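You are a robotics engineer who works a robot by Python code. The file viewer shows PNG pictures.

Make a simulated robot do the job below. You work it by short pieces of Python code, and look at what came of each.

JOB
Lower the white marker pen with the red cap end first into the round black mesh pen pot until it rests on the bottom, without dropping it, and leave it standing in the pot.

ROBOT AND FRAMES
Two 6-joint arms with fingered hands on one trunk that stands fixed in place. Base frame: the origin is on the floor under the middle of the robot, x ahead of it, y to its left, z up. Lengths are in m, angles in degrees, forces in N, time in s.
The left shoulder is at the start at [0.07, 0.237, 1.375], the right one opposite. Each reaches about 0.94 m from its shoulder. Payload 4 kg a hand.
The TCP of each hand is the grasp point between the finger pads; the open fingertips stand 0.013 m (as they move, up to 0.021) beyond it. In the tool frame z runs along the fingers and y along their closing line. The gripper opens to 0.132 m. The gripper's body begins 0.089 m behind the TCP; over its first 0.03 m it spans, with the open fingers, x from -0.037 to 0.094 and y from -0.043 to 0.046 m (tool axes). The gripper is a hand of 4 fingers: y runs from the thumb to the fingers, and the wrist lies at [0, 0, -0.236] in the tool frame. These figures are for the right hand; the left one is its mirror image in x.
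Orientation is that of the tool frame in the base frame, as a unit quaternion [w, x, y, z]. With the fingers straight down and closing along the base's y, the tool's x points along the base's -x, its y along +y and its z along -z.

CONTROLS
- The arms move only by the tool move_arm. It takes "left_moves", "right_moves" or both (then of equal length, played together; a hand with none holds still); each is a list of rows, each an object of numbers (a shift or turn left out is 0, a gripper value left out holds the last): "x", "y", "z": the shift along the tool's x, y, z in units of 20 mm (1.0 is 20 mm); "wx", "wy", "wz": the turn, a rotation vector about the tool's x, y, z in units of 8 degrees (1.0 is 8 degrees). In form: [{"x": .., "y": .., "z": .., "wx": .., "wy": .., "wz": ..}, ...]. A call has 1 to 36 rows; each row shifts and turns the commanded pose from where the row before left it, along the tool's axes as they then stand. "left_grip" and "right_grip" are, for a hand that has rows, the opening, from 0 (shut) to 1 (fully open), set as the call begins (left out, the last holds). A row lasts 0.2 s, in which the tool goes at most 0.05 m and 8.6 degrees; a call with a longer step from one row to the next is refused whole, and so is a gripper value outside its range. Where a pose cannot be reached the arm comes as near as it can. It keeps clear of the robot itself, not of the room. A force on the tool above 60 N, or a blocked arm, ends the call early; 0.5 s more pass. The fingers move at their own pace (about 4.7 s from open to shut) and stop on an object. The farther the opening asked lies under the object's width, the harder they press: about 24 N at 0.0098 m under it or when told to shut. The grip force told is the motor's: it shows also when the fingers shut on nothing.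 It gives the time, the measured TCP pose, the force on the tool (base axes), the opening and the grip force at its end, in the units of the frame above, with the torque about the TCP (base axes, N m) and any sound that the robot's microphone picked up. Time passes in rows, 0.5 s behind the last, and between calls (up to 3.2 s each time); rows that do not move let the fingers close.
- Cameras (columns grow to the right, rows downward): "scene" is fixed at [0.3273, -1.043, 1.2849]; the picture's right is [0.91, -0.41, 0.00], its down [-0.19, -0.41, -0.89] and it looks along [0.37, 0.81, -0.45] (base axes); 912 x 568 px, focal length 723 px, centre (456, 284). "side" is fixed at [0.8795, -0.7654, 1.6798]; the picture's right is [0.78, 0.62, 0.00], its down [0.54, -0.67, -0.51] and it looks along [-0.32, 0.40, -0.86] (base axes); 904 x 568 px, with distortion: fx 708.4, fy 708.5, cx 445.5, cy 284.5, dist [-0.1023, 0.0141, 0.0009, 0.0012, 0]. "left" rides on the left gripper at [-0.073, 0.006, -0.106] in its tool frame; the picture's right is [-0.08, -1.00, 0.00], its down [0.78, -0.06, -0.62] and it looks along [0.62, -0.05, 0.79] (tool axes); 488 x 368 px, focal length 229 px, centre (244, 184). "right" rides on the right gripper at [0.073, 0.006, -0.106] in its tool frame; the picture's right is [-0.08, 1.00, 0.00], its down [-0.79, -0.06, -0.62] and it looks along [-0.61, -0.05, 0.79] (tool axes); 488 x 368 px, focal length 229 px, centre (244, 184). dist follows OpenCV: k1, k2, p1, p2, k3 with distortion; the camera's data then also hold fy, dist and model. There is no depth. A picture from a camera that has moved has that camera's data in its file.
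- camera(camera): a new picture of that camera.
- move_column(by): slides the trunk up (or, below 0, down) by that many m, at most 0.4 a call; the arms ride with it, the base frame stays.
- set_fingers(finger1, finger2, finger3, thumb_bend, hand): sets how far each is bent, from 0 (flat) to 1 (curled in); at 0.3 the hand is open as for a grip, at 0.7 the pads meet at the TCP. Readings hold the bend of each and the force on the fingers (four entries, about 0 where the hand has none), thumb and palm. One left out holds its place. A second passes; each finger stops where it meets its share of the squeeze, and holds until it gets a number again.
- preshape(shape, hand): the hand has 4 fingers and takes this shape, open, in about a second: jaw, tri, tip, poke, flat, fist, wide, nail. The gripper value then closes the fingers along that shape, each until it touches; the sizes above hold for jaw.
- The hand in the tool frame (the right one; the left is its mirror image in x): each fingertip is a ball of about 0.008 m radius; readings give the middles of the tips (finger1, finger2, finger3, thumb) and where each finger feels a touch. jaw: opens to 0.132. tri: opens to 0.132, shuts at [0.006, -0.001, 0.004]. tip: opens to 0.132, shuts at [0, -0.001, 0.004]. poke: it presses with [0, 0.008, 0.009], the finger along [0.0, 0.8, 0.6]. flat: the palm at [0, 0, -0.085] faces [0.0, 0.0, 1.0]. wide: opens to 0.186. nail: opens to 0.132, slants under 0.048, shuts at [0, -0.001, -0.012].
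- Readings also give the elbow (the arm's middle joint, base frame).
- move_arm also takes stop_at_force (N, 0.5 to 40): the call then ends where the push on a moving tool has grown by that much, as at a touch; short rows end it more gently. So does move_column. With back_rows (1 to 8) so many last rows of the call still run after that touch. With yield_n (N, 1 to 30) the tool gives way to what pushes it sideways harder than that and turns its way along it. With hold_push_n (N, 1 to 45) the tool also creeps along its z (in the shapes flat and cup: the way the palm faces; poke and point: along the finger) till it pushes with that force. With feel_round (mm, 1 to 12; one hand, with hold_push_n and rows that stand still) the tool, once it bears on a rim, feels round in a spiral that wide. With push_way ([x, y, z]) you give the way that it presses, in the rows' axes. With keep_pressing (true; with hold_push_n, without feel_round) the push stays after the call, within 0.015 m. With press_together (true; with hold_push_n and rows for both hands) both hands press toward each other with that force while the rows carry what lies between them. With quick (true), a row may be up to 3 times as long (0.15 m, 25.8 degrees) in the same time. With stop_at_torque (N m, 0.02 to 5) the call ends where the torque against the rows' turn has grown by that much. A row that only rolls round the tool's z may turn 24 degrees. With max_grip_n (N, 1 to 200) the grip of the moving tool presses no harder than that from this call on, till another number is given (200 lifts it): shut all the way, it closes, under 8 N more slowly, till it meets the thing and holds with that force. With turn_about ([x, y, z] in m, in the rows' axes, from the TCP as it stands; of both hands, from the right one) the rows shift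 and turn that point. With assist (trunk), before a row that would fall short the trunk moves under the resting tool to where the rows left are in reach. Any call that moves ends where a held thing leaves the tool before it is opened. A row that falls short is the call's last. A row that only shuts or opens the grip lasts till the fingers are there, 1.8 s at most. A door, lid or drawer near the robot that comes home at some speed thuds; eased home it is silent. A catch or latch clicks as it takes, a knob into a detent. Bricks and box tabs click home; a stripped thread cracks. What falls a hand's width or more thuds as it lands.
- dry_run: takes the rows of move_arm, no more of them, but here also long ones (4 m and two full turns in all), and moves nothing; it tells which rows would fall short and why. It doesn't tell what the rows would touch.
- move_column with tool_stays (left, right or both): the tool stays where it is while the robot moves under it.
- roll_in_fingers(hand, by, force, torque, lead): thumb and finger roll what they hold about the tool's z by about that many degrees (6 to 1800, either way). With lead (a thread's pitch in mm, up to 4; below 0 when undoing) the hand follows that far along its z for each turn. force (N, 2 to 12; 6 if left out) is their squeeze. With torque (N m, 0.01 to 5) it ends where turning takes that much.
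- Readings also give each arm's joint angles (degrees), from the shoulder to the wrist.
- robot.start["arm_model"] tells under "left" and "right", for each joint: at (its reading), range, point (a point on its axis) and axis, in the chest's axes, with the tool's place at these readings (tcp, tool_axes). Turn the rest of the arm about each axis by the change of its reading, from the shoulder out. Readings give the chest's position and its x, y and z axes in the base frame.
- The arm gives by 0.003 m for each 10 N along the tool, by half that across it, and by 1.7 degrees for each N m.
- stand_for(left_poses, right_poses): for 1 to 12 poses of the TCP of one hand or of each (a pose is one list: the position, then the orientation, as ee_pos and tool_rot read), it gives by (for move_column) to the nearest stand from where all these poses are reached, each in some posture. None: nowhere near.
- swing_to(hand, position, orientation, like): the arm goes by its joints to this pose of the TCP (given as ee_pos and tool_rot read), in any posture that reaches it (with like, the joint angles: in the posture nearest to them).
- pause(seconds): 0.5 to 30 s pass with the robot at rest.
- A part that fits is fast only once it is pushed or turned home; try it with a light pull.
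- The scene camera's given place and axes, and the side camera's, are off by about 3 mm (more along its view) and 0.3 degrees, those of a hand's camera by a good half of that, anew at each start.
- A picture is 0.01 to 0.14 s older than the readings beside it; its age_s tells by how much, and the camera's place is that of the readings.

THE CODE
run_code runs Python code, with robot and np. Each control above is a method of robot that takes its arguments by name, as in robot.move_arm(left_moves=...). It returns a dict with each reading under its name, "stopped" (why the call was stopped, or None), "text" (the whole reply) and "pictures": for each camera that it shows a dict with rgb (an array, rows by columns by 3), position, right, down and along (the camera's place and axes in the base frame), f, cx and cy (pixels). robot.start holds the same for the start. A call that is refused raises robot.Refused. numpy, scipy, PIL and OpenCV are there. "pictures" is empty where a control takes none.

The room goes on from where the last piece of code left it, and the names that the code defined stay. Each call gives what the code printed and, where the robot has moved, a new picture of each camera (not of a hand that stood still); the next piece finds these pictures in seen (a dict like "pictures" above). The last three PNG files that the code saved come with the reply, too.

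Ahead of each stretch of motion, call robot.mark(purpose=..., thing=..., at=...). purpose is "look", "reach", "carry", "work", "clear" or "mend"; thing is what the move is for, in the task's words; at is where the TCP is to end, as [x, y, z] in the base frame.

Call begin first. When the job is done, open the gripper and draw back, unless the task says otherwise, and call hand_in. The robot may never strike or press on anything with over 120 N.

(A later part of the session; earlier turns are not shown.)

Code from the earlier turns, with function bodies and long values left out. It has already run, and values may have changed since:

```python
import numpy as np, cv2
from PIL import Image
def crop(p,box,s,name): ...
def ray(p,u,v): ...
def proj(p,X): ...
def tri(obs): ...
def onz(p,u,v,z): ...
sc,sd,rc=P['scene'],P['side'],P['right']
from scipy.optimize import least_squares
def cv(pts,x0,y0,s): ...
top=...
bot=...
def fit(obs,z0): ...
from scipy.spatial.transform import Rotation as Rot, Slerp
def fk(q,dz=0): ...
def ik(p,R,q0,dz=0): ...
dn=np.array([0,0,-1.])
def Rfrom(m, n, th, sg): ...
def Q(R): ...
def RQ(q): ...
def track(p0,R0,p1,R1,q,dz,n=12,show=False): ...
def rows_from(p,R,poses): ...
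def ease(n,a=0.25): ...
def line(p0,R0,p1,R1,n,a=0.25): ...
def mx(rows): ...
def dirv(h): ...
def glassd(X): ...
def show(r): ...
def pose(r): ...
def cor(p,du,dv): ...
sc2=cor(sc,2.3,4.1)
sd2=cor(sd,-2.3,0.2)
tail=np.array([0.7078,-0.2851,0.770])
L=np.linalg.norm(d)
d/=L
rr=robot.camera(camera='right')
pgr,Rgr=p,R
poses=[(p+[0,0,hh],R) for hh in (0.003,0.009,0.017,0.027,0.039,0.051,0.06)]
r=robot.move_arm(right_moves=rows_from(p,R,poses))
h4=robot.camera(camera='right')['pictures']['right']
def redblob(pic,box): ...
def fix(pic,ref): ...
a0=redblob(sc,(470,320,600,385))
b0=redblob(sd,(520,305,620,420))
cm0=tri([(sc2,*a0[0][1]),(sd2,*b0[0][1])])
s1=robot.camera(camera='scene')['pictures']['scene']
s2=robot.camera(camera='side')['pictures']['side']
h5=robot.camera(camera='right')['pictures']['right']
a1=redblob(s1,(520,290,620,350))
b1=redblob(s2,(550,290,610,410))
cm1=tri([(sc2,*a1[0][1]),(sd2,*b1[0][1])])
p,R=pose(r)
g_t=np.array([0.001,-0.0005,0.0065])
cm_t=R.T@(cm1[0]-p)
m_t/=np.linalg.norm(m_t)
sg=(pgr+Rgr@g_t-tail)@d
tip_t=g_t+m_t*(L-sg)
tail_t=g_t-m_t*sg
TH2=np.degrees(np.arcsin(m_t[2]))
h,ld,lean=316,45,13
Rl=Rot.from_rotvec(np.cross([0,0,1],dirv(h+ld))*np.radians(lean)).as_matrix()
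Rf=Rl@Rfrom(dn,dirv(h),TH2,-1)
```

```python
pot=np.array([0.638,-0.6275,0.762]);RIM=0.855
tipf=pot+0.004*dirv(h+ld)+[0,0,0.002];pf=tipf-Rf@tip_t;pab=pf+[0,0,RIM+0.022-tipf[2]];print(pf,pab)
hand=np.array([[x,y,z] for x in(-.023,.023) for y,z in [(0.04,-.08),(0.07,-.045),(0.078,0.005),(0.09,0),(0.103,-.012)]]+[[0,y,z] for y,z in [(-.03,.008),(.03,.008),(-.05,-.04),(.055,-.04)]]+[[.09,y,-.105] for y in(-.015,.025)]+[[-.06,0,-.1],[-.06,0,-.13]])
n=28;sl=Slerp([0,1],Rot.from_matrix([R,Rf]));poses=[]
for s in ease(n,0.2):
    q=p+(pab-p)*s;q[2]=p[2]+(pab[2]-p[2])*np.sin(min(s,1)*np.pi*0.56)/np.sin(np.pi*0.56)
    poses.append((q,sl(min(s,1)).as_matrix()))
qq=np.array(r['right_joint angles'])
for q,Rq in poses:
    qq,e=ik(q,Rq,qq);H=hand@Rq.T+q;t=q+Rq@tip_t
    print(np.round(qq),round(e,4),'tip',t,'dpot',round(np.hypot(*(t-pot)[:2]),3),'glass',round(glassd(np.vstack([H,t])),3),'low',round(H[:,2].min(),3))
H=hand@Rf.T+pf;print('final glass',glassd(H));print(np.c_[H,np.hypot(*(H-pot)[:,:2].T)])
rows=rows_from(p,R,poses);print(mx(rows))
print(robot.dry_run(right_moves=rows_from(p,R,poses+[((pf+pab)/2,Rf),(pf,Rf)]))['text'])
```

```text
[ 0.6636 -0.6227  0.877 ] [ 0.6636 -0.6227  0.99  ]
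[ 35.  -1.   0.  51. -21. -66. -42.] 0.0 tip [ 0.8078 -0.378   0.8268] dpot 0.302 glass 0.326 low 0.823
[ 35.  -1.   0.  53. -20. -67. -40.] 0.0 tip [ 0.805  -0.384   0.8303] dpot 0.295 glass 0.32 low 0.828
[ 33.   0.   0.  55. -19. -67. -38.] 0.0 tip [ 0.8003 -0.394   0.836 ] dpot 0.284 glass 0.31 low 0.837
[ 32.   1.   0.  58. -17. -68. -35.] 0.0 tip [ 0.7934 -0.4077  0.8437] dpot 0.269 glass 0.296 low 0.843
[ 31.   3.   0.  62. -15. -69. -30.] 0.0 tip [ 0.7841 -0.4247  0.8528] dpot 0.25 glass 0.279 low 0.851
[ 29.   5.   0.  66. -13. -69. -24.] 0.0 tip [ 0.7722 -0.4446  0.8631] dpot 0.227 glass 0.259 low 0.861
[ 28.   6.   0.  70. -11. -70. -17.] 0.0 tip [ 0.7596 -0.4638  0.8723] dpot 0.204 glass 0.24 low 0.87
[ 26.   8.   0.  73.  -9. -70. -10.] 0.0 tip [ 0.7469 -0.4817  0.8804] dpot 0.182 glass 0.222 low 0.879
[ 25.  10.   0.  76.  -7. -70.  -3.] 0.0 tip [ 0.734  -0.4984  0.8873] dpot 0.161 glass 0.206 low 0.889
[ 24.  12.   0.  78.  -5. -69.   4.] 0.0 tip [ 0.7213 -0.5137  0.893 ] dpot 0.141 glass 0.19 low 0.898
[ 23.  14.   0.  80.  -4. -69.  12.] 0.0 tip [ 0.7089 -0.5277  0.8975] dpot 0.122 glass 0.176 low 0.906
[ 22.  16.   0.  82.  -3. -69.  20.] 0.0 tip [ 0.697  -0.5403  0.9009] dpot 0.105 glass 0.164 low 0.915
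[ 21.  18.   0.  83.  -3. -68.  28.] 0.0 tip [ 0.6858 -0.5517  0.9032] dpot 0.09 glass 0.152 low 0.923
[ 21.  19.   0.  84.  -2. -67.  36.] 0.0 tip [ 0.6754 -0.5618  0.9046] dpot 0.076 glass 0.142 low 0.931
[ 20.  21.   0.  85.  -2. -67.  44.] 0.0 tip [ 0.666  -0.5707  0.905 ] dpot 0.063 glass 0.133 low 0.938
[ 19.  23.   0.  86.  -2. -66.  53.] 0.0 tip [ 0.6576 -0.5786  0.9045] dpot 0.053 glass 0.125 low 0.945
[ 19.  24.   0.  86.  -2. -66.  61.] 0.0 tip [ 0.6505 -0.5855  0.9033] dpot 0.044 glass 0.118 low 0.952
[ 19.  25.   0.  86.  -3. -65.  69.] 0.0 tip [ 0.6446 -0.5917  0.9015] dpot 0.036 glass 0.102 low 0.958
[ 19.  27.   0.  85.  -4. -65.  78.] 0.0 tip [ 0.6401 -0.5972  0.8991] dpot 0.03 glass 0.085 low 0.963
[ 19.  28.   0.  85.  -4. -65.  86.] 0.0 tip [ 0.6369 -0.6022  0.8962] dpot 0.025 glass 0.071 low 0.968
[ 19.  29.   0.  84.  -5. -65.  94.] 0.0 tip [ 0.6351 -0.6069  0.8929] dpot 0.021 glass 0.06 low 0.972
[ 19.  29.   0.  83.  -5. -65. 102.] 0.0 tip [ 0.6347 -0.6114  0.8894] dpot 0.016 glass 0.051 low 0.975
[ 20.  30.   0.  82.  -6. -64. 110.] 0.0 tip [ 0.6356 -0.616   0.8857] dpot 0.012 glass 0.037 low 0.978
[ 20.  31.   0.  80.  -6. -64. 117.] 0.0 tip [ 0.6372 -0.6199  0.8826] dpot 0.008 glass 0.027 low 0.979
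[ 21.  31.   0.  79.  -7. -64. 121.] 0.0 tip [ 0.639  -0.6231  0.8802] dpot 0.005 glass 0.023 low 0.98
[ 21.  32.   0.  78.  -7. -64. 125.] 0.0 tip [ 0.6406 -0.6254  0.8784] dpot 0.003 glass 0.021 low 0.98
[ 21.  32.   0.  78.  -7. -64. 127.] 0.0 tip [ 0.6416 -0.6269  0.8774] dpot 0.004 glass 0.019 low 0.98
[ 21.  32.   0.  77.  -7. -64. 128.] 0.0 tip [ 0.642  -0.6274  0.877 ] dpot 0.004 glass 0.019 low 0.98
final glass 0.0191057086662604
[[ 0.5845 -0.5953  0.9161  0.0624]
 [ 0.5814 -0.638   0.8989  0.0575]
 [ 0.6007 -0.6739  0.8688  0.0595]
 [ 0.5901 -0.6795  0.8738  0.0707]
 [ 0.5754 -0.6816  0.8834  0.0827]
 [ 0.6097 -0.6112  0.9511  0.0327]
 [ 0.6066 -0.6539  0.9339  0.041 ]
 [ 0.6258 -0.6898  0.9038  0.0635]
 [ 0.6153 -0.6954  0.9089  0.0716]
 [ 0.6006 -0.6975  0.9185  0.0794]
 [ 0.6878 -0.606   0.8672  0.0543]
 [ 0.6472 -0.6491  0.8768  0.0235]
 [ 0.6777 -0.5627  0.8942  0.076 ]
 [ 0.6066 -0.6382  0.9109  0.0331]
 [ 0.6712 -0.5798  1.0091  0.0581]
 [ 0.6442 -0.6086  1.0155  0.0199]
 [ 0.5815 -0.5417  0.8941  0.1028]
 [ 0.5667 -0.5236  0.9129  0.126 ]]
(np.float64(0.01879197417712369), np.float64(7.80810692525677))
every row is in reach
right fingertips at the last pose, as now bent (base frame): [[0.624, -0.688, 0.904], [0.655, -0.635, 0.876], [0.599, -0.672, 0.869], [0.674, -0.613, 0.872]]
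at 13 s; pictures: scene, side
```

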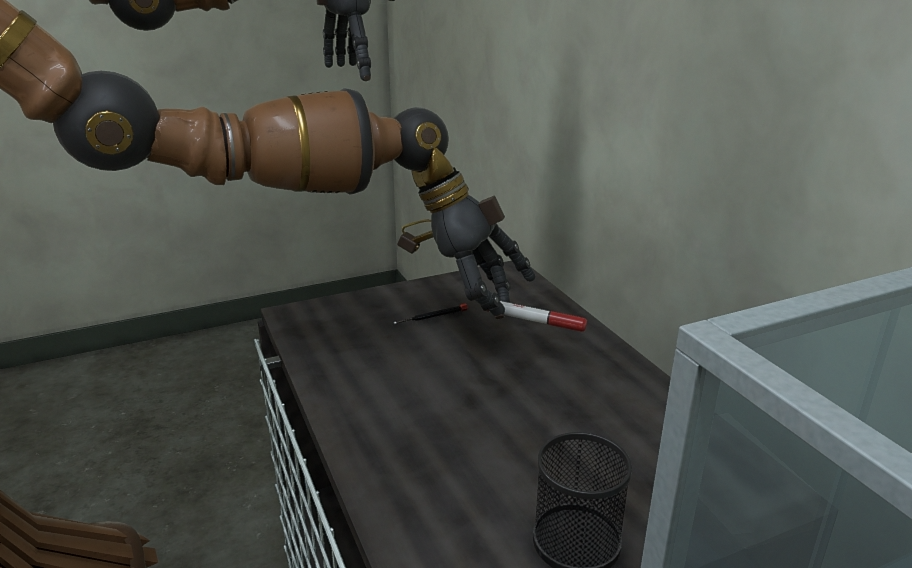

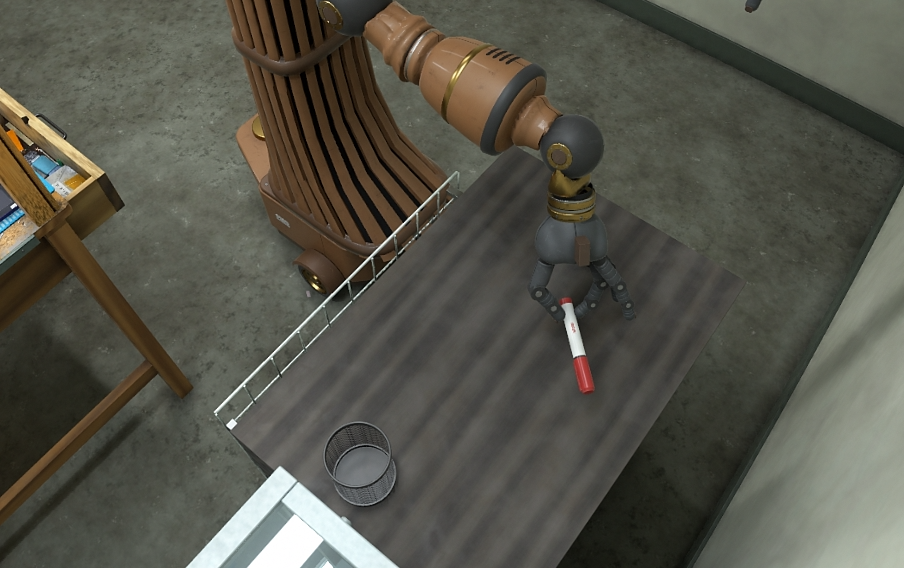

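```python
h,ld,lean=312,42,11.5
Rl=Rot.from_rotvec(np.cross([0,0,1],dirv(h+ld))*np.radians(lean)).as_matrix()
Rf=Rl@Rfrom(dn,dirv(h),TH2,-1)
tipf=pot+0.007*dirv(h+ld)+[0,0,0.002];pf=tipf-Rf@tip_t;pab=pf+[0,0,RIM+0.022-tipf[2]]-0.005*dirv(h+ld)
rv=Rot.from_matrix(R.T@Rf).as_rotvec()
if rv[2]<0: rv=rv*(1-2*np.pi/np.linalg.norm(rv))
poses=[]
for s in ease(28,0.2):
    q=p+(pab-p)*s;q[2]=p[2]+(pab[2]-p[2])*np.sin(min(s,1)*np.pi*0.52)/np.sin(np.pi*0.52)
    poses.append((q,R@Rot.from_rotvec(rv*s).as_matrix()))
gl=min(glassd(hand@Rq.T+q) for q,Rq in poses+[(pf,Rf)]);rows=rows_from(p,R,poses)
dr=robot.dry_run(right_moves=rows_from(p,R,poses+[((pf+pab)/2,Rf),(pf,Rf)]))['text'];print(gl,mx(rows),dr)
assert gl>0.017 and dr.startswith('every row')
robot.mark(purpose='carry',thing='white marker pen with the red cap',at=[float(v) for v in pf])
r=robot.move_arm(right_moves=rows);show(r);print(pab)
h6=robot.camera(camera='right')['pictures']['right']
crop(h6,(170,110,330,240),6,'b.png')
```

```text
0.021705210433069326 (np.float64(0.01837378464400604), np.float64(7.9914014386655206)) every row is in reach
right fingertips at the last pose, as now bent (base frame): [[0.619, -0.689, 0.903], [0.655, -0.638, 0.876], [0.596, -0.671, 0.867], [0.675, -0.617, 0.873]]
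stopped None
clock 18.8
right_ee_pos [0.6574, -0.6255, 0.9884]
right_tool_rot [0.23, 0.833, -0.339, 0.371]
right_ft_force [-0.7, 0.1, 0.7]
right_ft_torque [-0.02, 0.0, 0.01]
right_opening 0.0137
right_finger_force 6.2
right_shape tip
right_bend [0.27, 0.66, 0.26, 0.66]
right_finger forces [0.0, 4.7, 0.0, 0.1, 4.7, 0.0]
right_fingertips [[0.0236, 0.0782, 0.0036], [0.0003, 0.0133, 0.005], [-0.0231, 0.0786, 0.0045], [-0.0002, -0.0152, 0.0031]]
right_touch [None, [0.0008, 0.008, 0.0064], None, [0.0015, -0.0084, 0.0053]]
right_joint angles [21.4, 31.0, 0.0, 77.5, -10.0, -65.8, 132.9]
right_elbow [0.2107, -0.4224, 1.1007]
chest position [-0.0, -0.0005, 1.3756]
[ 0.6588 -0.6256  0.9906]
at 19 s; pictures: scene, right, side, b.png
```

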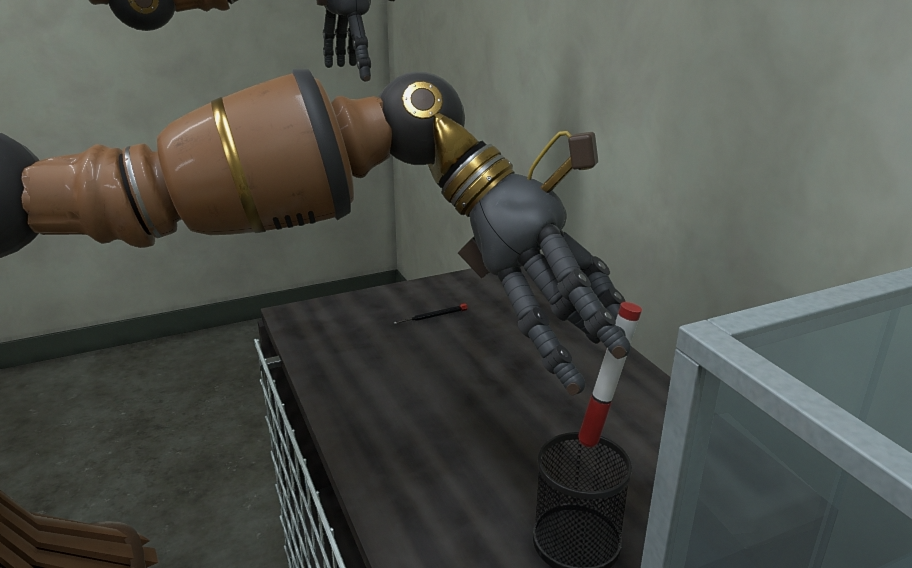

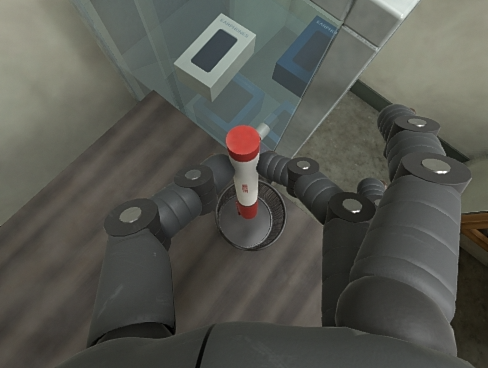

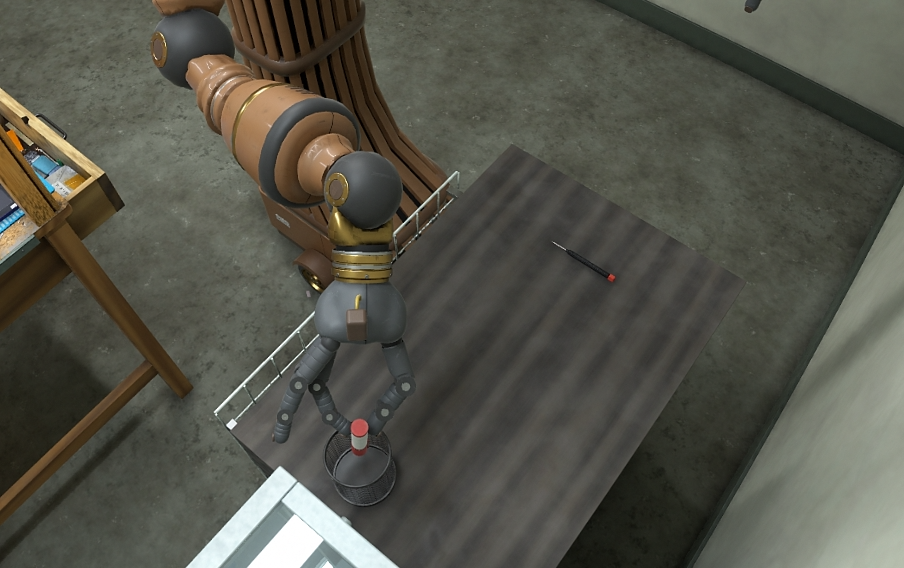

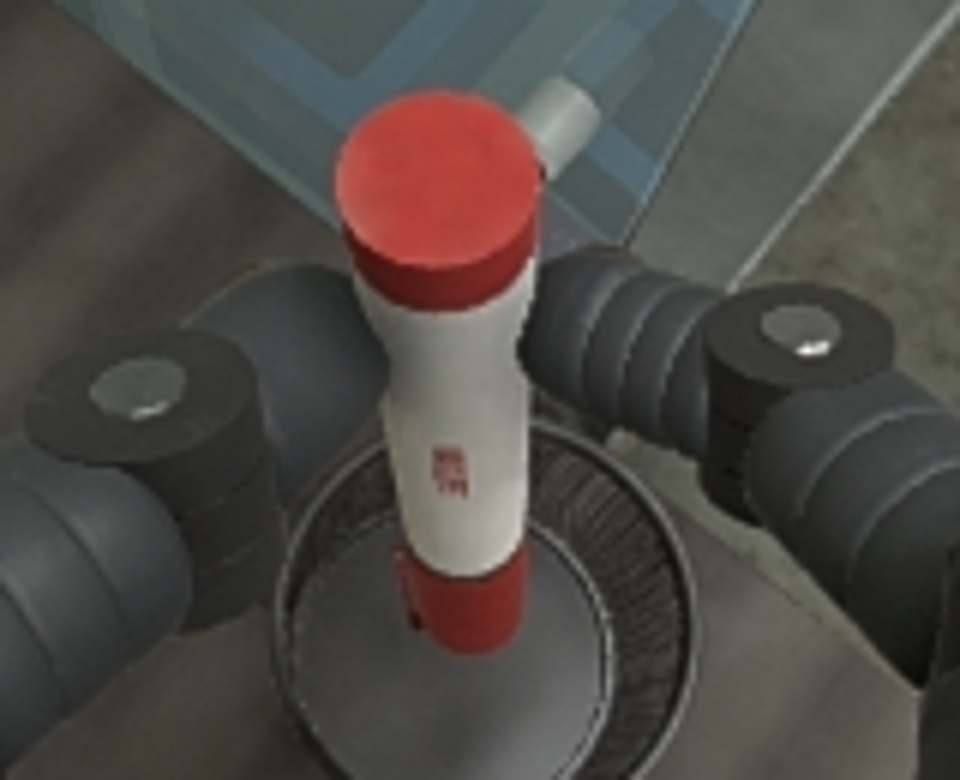

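```python
p,R=pose(r);s1=seen['scene'];s2=seen['side']
rim=cv([(277,620),(695,620),(570,432),(345,468),(660,742),(322,760),(650,500)],170,110,6)
def circ(pic,pts,z):
    X=np.array([onz(pic,u,v,z) for u,v in pts]);s=least_squares(lambda x:np.hypot(*(X[:,:2]-x[:2]).T)-x[2],[.64,-.63,.04]);return s.x
print('rim from hand',circ(h6,rim,RIM))
print('knob',tri([(h6,170+540/6,110+155/6),(sd2,347,519)]))
a1=redblob(s1,(560,290,660,460));b1=redblob(s2,(340,410,380,470));print(a1,b1)
tl=tri([(h6,170+438/6,110+178/6),(sd2,359.5,427.5),(sc2,631,307.5)]);print('tail',tl,p+R@tail_t)
tp=tri([(h6,170+470/6,110+605/6),(sc2,588.5,440.5)]);print('tip',tp,p+R@tip_t)
print('in tool',R.T@(tl[0]-p),R.T@(tp[0]-p),tip_t)
crop(s1,(520,280,700,510),4,'a.png');crop(s2,(260,370,430,530),6,'c.png')
```

```text
rim from hand [ 0.6373 -0.6294  0.0395]
knob (array([ 0.6851, -0.697 ,  0.8801]), [0.0022, 0.0022])
[(898, array([593.1615, 422.9477])), (323, array([629.9118, 310.9892]))] [(275, array([359.4564, 427.8491])), (80, array([358.6875, 451.5625]))]
tail (array([ 0.6657, -0.6323,  1.0076]), [0.0011, 0.0011, 0.0006]) [ 0.6658 -0.6301  1.0077]
tip (array([ 0.6414, -0.6261,  0.8774]), [0.0002, 0.0002]) [ 0.639  -0.6276  0.8748]
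in tool [ 0.0217  0.0009 -0.0037] [-0.0937 -0.0024  0.0616] [-0.0963  0.      0.0631]
at 19 s; pictures: a.png, c.png
```

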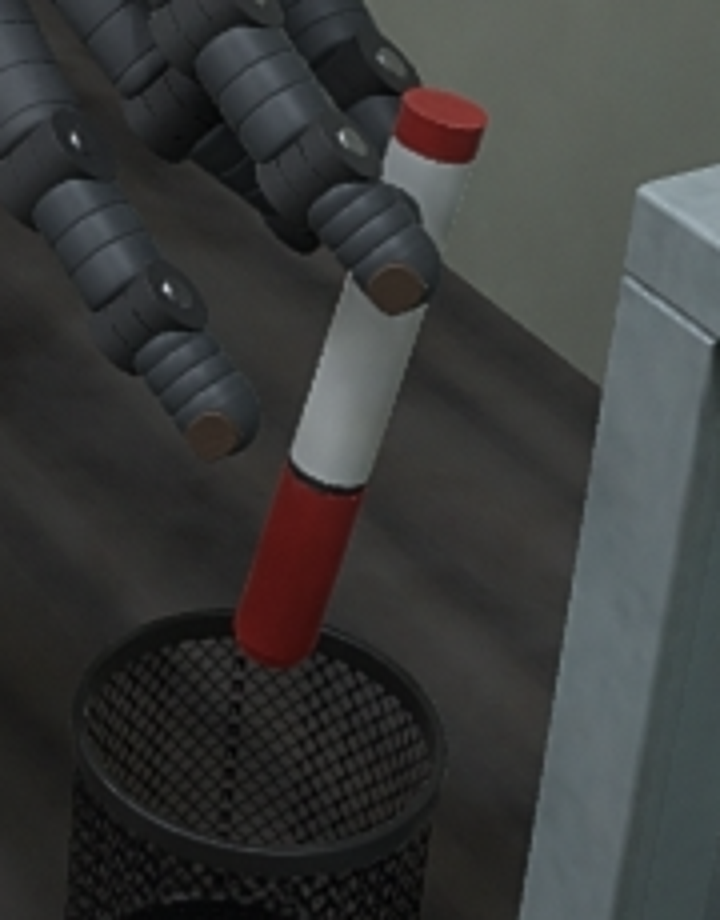

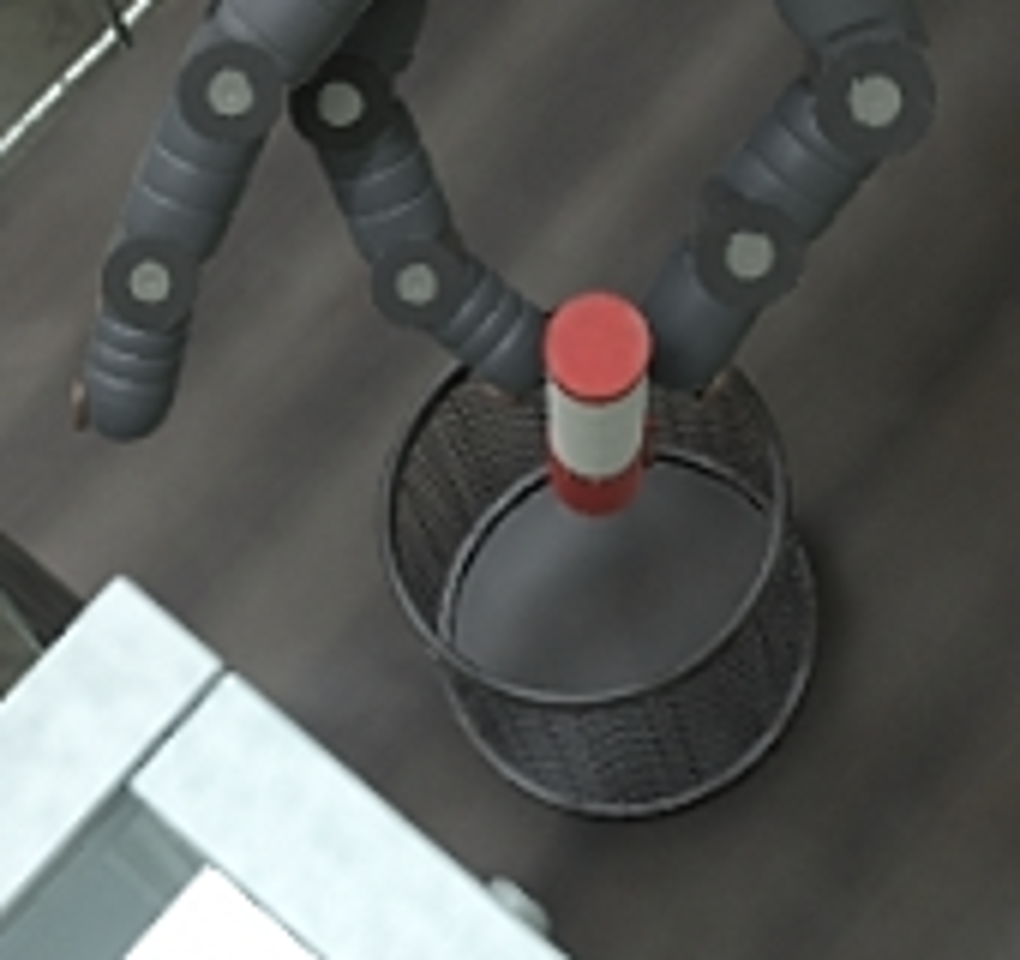

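```python
p,R=pose(r)
dzs=list(np.arange(0.01,0.1001,0.01))+[0.104,0.107,0.109]+list(np.arange(0.110,0.1181,0.001))
poses=[(p+np.array([0.006,-0.0005,0])*min(1,z/0.08)-[0,0,z],R) for z in dzs]
robot.mark(purpose='carry',thing='white marker pen with the red cap',at=[float(v) for v in p+[0.006,-0.0005,-0.112]])
r=robot.move_arm(right_moves=rows_from(p,R,poses),stop_at_force=1.5);show(r);print(r['text'].splitlines()[-1])
p,R=pose(r);print('tip',p+R@tip_t,np.array(r['right_fingertips'])@R.T+p)
h7=robot.camera(camera='right')['pictures']['right'];s1=robot.camera(camera='scene')['pictures']['scene'];s2=robot.camera(camera='side')['pictures']['side']
crop(h7,(160,110,360,310),5,'b.png');crop(s1,(500,380,680,568),5,'a.png');crop(s2,(280,400,440,540),6,'c.png')
```

```text
stopped stopped in row 17 (right hand): the force on the tool changed by as much as was asked; the commanded pose now lies on the row's line, as far along as the tool got
clock 24.7
right_ee_pos [0.6646, -0.6264, 0.8788]
right_tool_rot [0.229, 0.834, -0.338, 0.371]
right_ft_force [-0.5, 0.5, 1.2]
right_ft_torque [-0.02, 0.02, -0.03]
right_opening 0.0135
right_finger_force 6.1
right_shape tip
right_bend [0.27, 0.67, 0.26, 0.66]
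right_finger forces [0.1, 5.4, 0.1, 0.1, 5.1, 0.0]
right_fingertips [[0.0236, 0.0782, 0.0036], [0.0003, 0.0133, 0.005], [-0.0231, 0.0786, 0.0045], [-0.0002, -0.0152, 0.0031]]
right_touch [None, [0.0012, 0.0083, 0.006], None, [0.0006, -0.0075, 0.0049]]
right_joint angles [23.8, 24.9, 0.0, 57.6, -20.0, -49.0, 139.7]
right_elbow [0.2277, -0.391, 1.0883]
chest position [0.0001, -0.0005, 1.3756]
stopped in row 17 (right hand): the force on the tool changed by as much as was asked; the commanded pose now lies on the row's line, as far along as the tool got
tip [ 0.6461 -0.6284  0.7652] [[ 0.6206 -0.6901  0.9051]
 [ 0.6573 -0.6385  0.8777]
 [ 0.5976 -0.6725  0.8684]
 [ 0.6771 -0.6182  0.8747]]
at 25 s; pictures: scene, right, side, b.png, a.png, c.png
```

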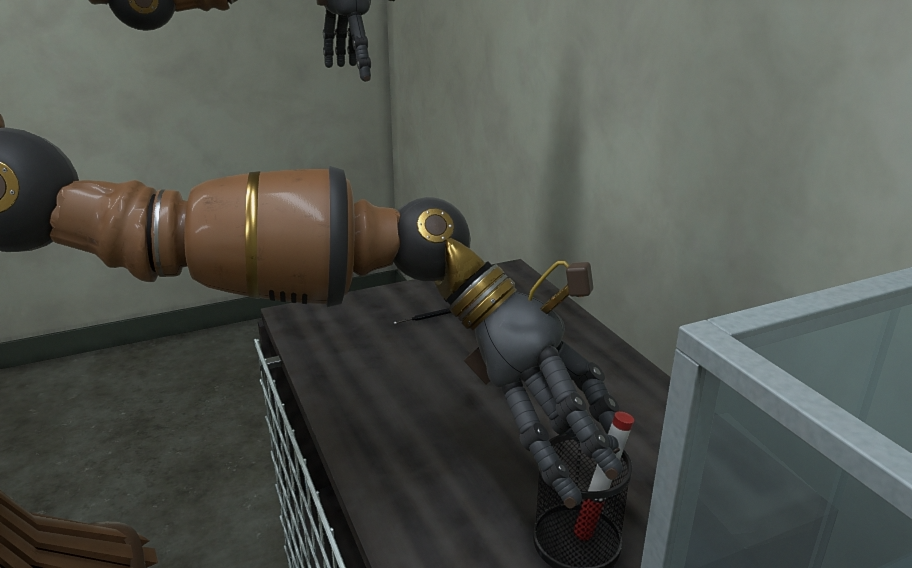

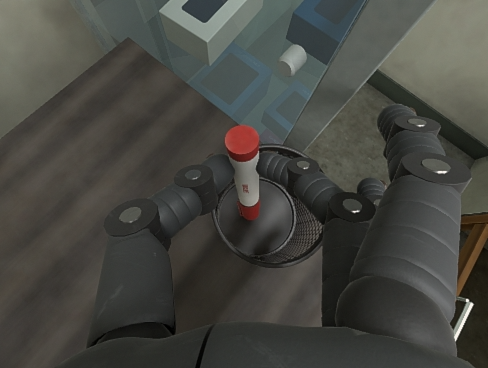

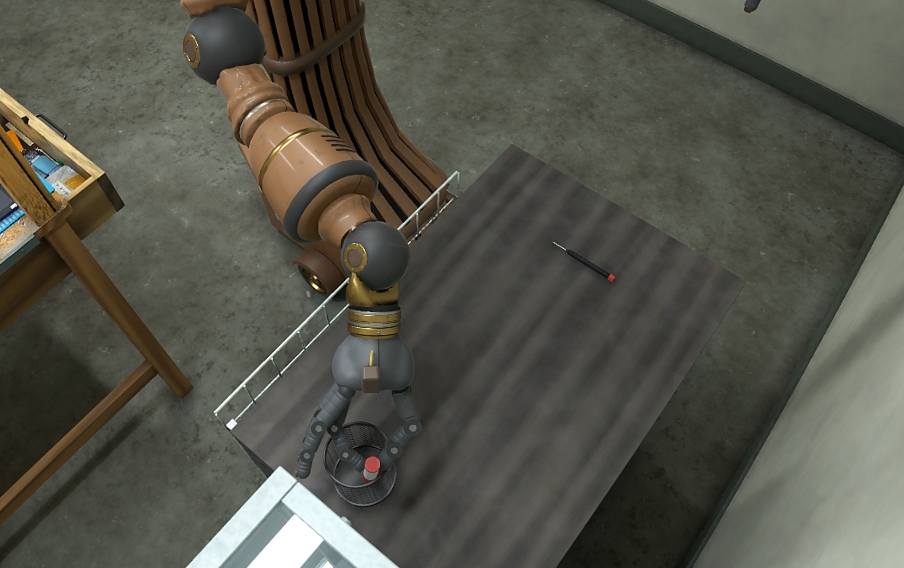

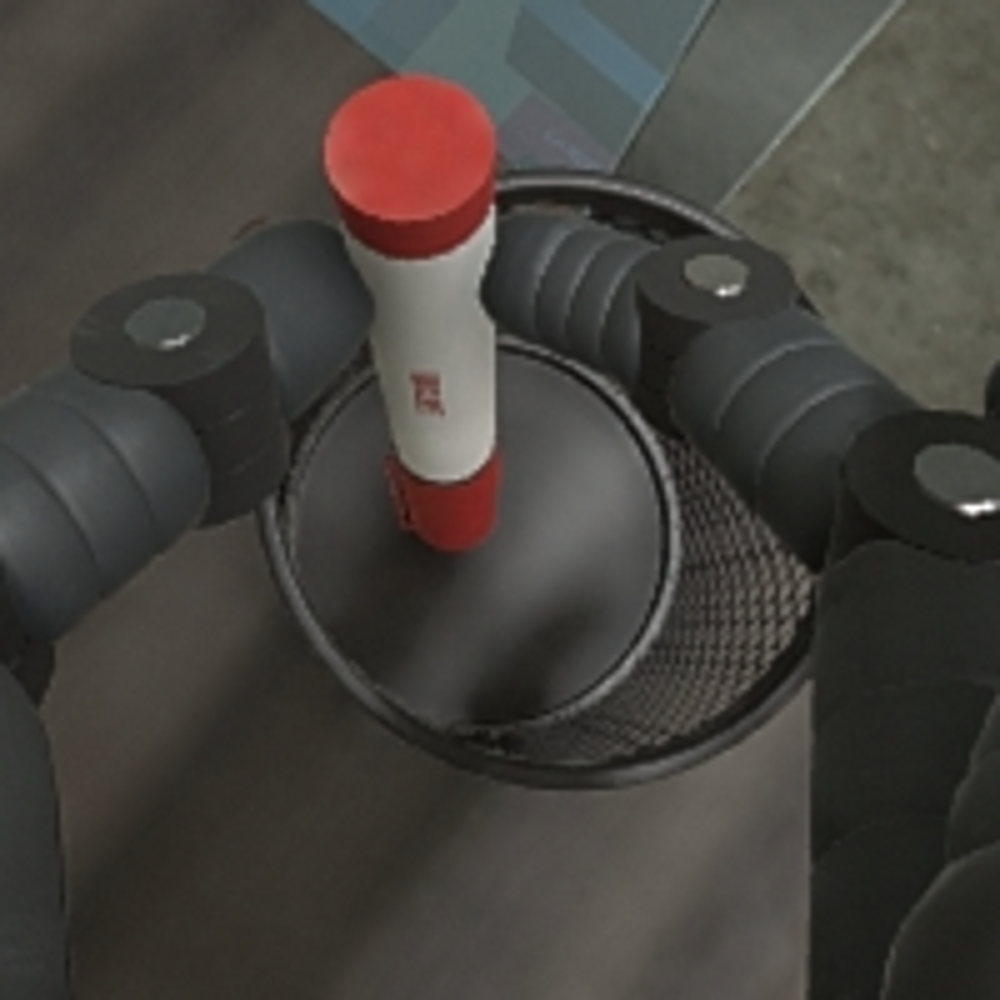

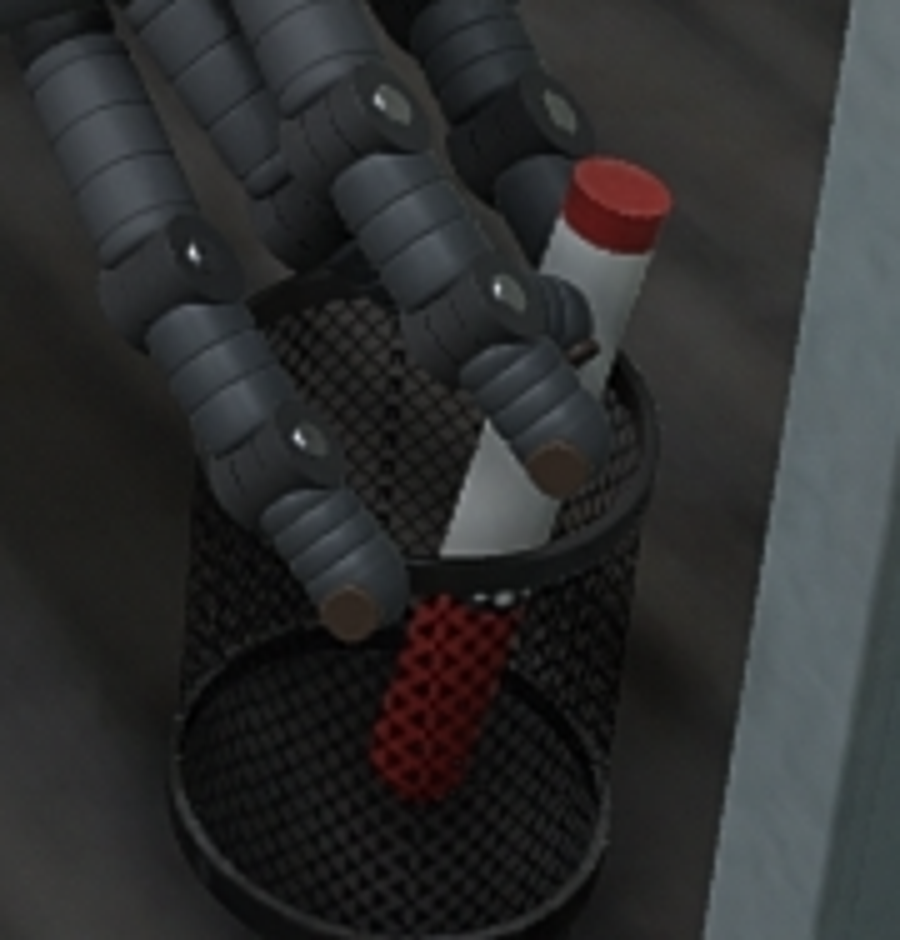

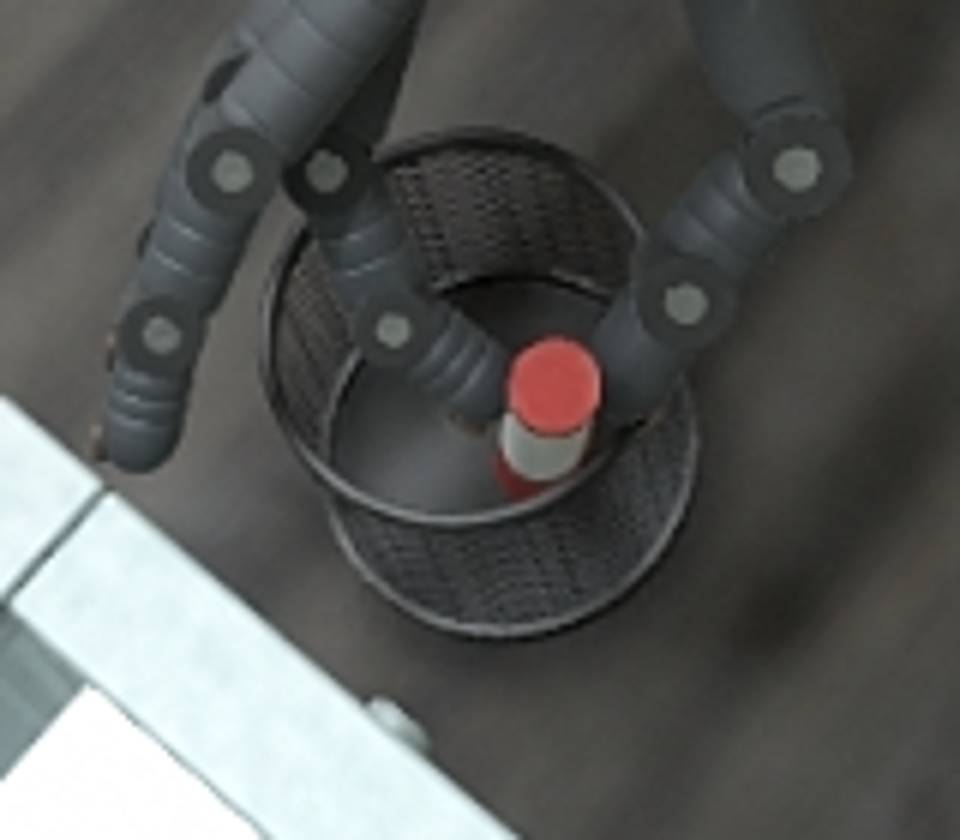

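```python
r=robot.pause(seconds=1.0);show(r)
```

```text
stopped None
clock 25.7
right_ee_pos [0.6638, -0.6256, 0.8791]
right_tool_rot [0.229, 0.834, -0.338, 0.371]
right_ft_force [1.4, -0.3, 0.5]
right_mean force [0.04, -0.24, 0.64]
right_ft_torque [-0.01, 0.0, 0.01]
right_opening 0.0135
right_finger_force 6.6
right_shape tip
right_bend [0.27, 0.67, 0.26, 0.66]
right_finger forces [0.1, 5.1, 0.1, 0.0, 5.1, 0.0]
right_fingertips [[0.0236, 0.0782, 0.0036], [0.0003, 0.0133, 0.005], [-0.0231, 0.0786, 0.0045], [-0.0002, -0.0152, 0.0031]]
right_touch [None, [0.0013, 0.0082, 0.0069], None, [0.0009, -0.0078, 0.0052]]
right_joint angles [23.5, 25.0, 0.0, 57.9, -19.9, -49.1, 139.7]
right_elbow [0.2266, -0.3866, 1.0912]
chest position [0.0001, -0.0004, 1.3756]
at 26 s; pictures: scene, side
```

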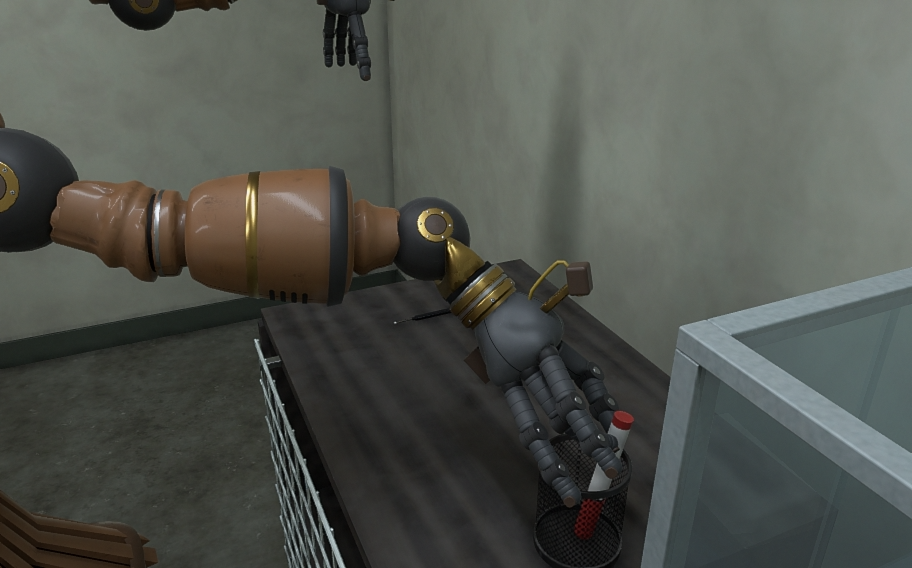

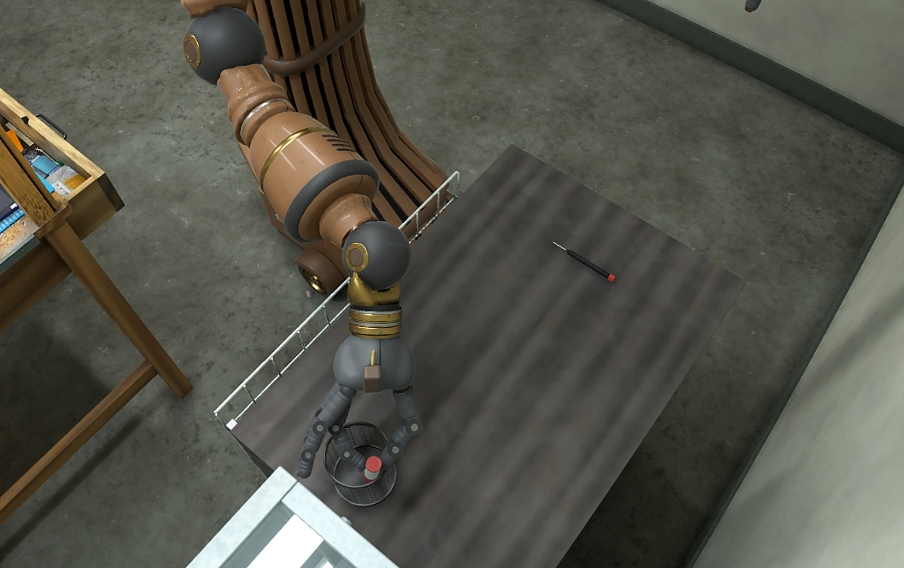

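```python
p,R=pose(r);pe=p-R[:,2]*0.14+[0,0,0.03]
robot.mark(purpose='clear',thing='white marker pen with the red cap',at=[float(v) for v in pe])
r=robot.move_arm(right_moves=[dict(x=0)],right_grip=0.044/0.132);show(r)
assert r['right_opening']>0.036 and max(r['right_finger forces'])<0.4
r=robot.move_arm(right_moves=rows_from(p,R,line(p,R,pe,R,9,0.4)));show(r);print(r['text'].splitlines()[-1])
h8=robot.camera(camera='right')['pictures']['right'];s1=robot.camera(camera='scene')['pictures']['scene'];s2=robot.camera(camera='side')['pictures']['side']
crop(s1,(500,380,680,568),5,'a.png');crop(s2,(305,405,415,520),8,'c.png')
```

```text
stopped None
clock 28.0
right_ee_pos [0.6636, -0.6253, 0.8791]
right_tool_rot [0.23, 0.833, -0.339, 0.371]
right_ft_force [-0.4, -0.5, -0.4]
right_mean force [0.04, 0.14, 0.37]
right_ft_torque [0.0, -0.01, -0.04]
right_opening 0.044
right_finger_force 0.1
right_shape tip
right_bend [0.01, 0.57, 0.01, 0.57]
right_finger forces [0.1, 0.0, 0.1, 0.0, 0.0, 0.1]
right_fingertips [[0.0228, 0.1019, -0.0117], [0.0007, 0.0299, 0.0046], [-0.0233, 0.1018, -0.0118], [-0.0002, -0.0311, 0.0034]]
right_joint angles [23.3, 25.1, 0.0, 58.3, -19.7, -49.4, 139.7]
right_elbow [0.2309, -0.3874, 1.0905]
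chest position [0.0001, -0.0005, 1.3756]
stopped None
clock 30.2
right_ee_pos [0.5983, -0.538, 0.9964]
right_tool_rot [0.229, 0.834, -0.338, 0.371]
right_ft_force [-0.3, -0.1, 0.6]
right_ft_torque [0.01, 0.02, -0.02]
right_opening 0.044
right_finger_force 0.0
right_shape tip
right_bend [0.01, 0.57, 0.01, 0.57]
right_finger forces [0.1, 0.0, 0.1, 0.0, 0.1, 0.1]
right_fingertips [[0.0228, 0.1019, -0.0117], [0.0007, 0.0299, 0.0046], [-0.0233, 0.1018, -0.0118], [-0.0002, -0.0311, 0.0034]]
right_joint angles [9.7, 26.7, 0.0, 99.1, -15.2, -78.1, 136.1]
right_elbow [0.1526, -0.3975, 1.0645]
chest position [0.0002, -0.0005, 1.3756]
chest axes: [[1.0, -0.0001, -0.0004], [0.0001, 1.0, 0.0001], [0.0004, -0.0001, 1.0]]
at 30 s; pictures: scene, right, side, a.png, c.png
```

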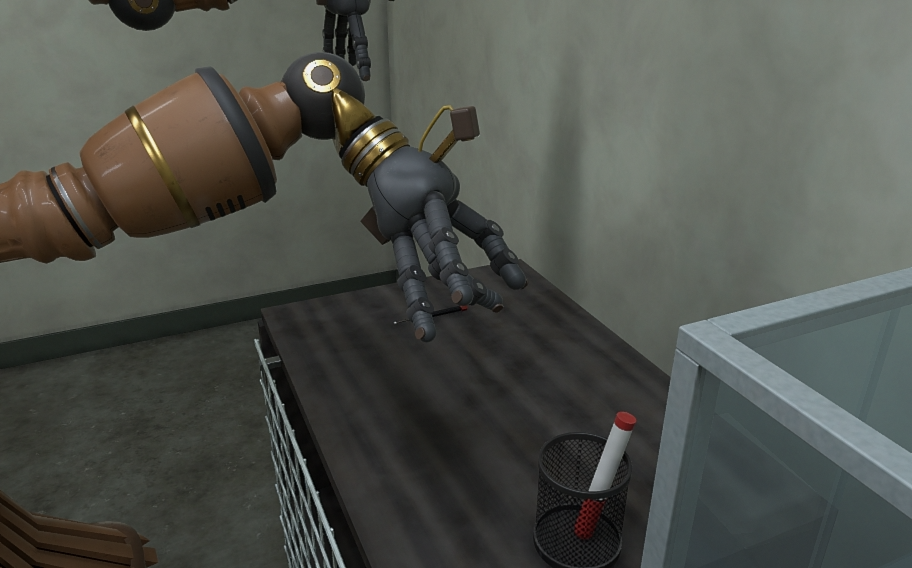

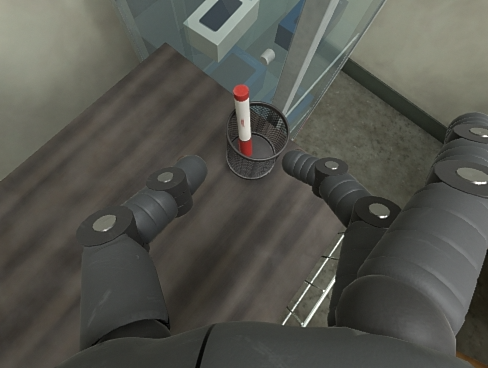

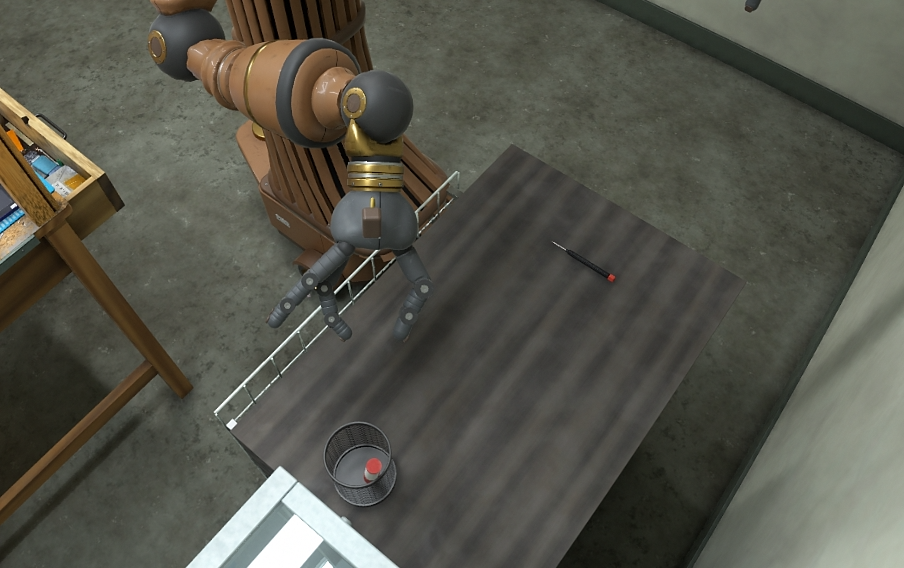

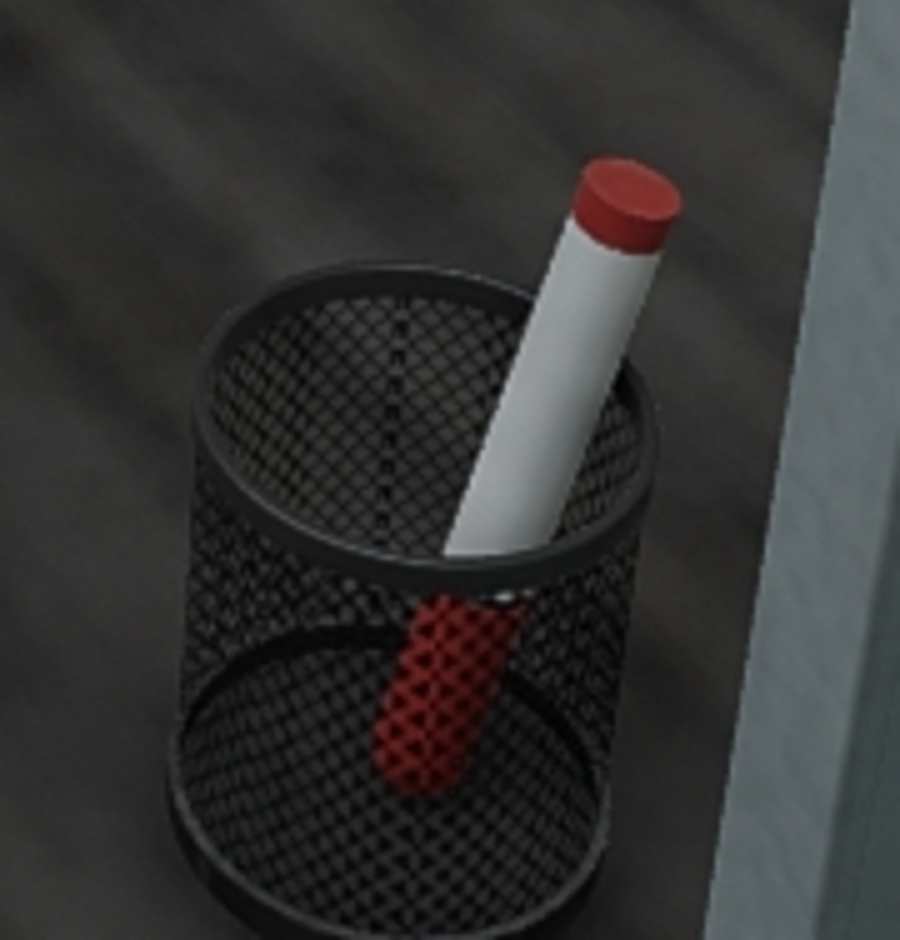

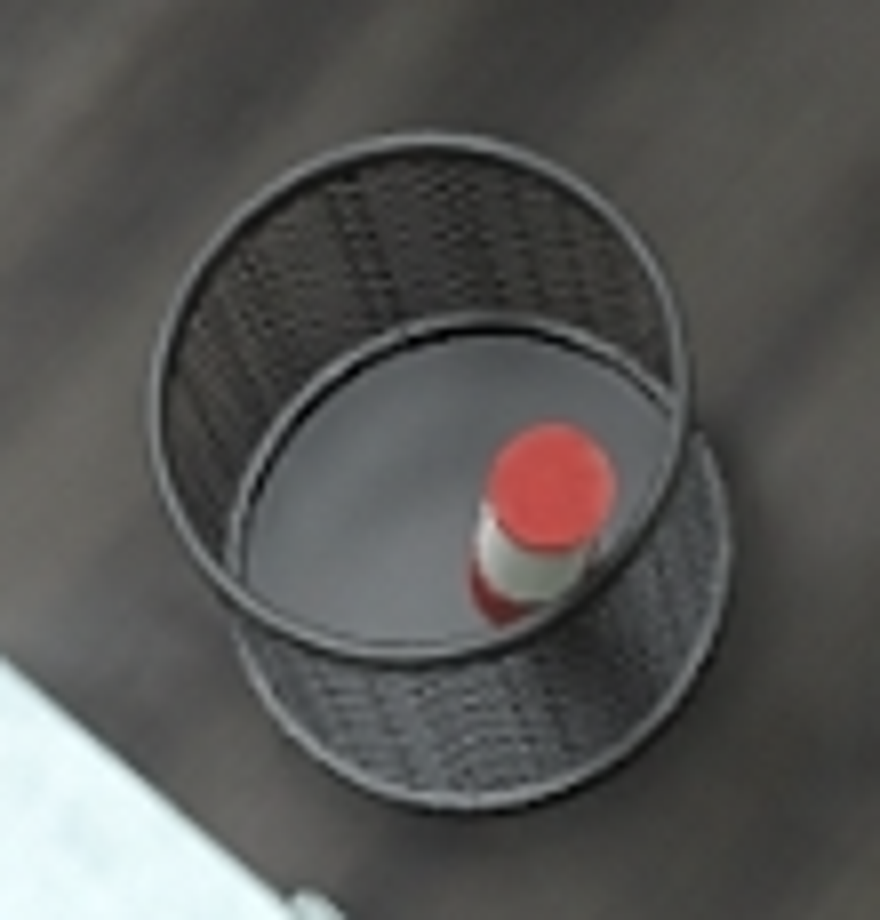

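Request:
hand_in()

```text
Handed in.
```

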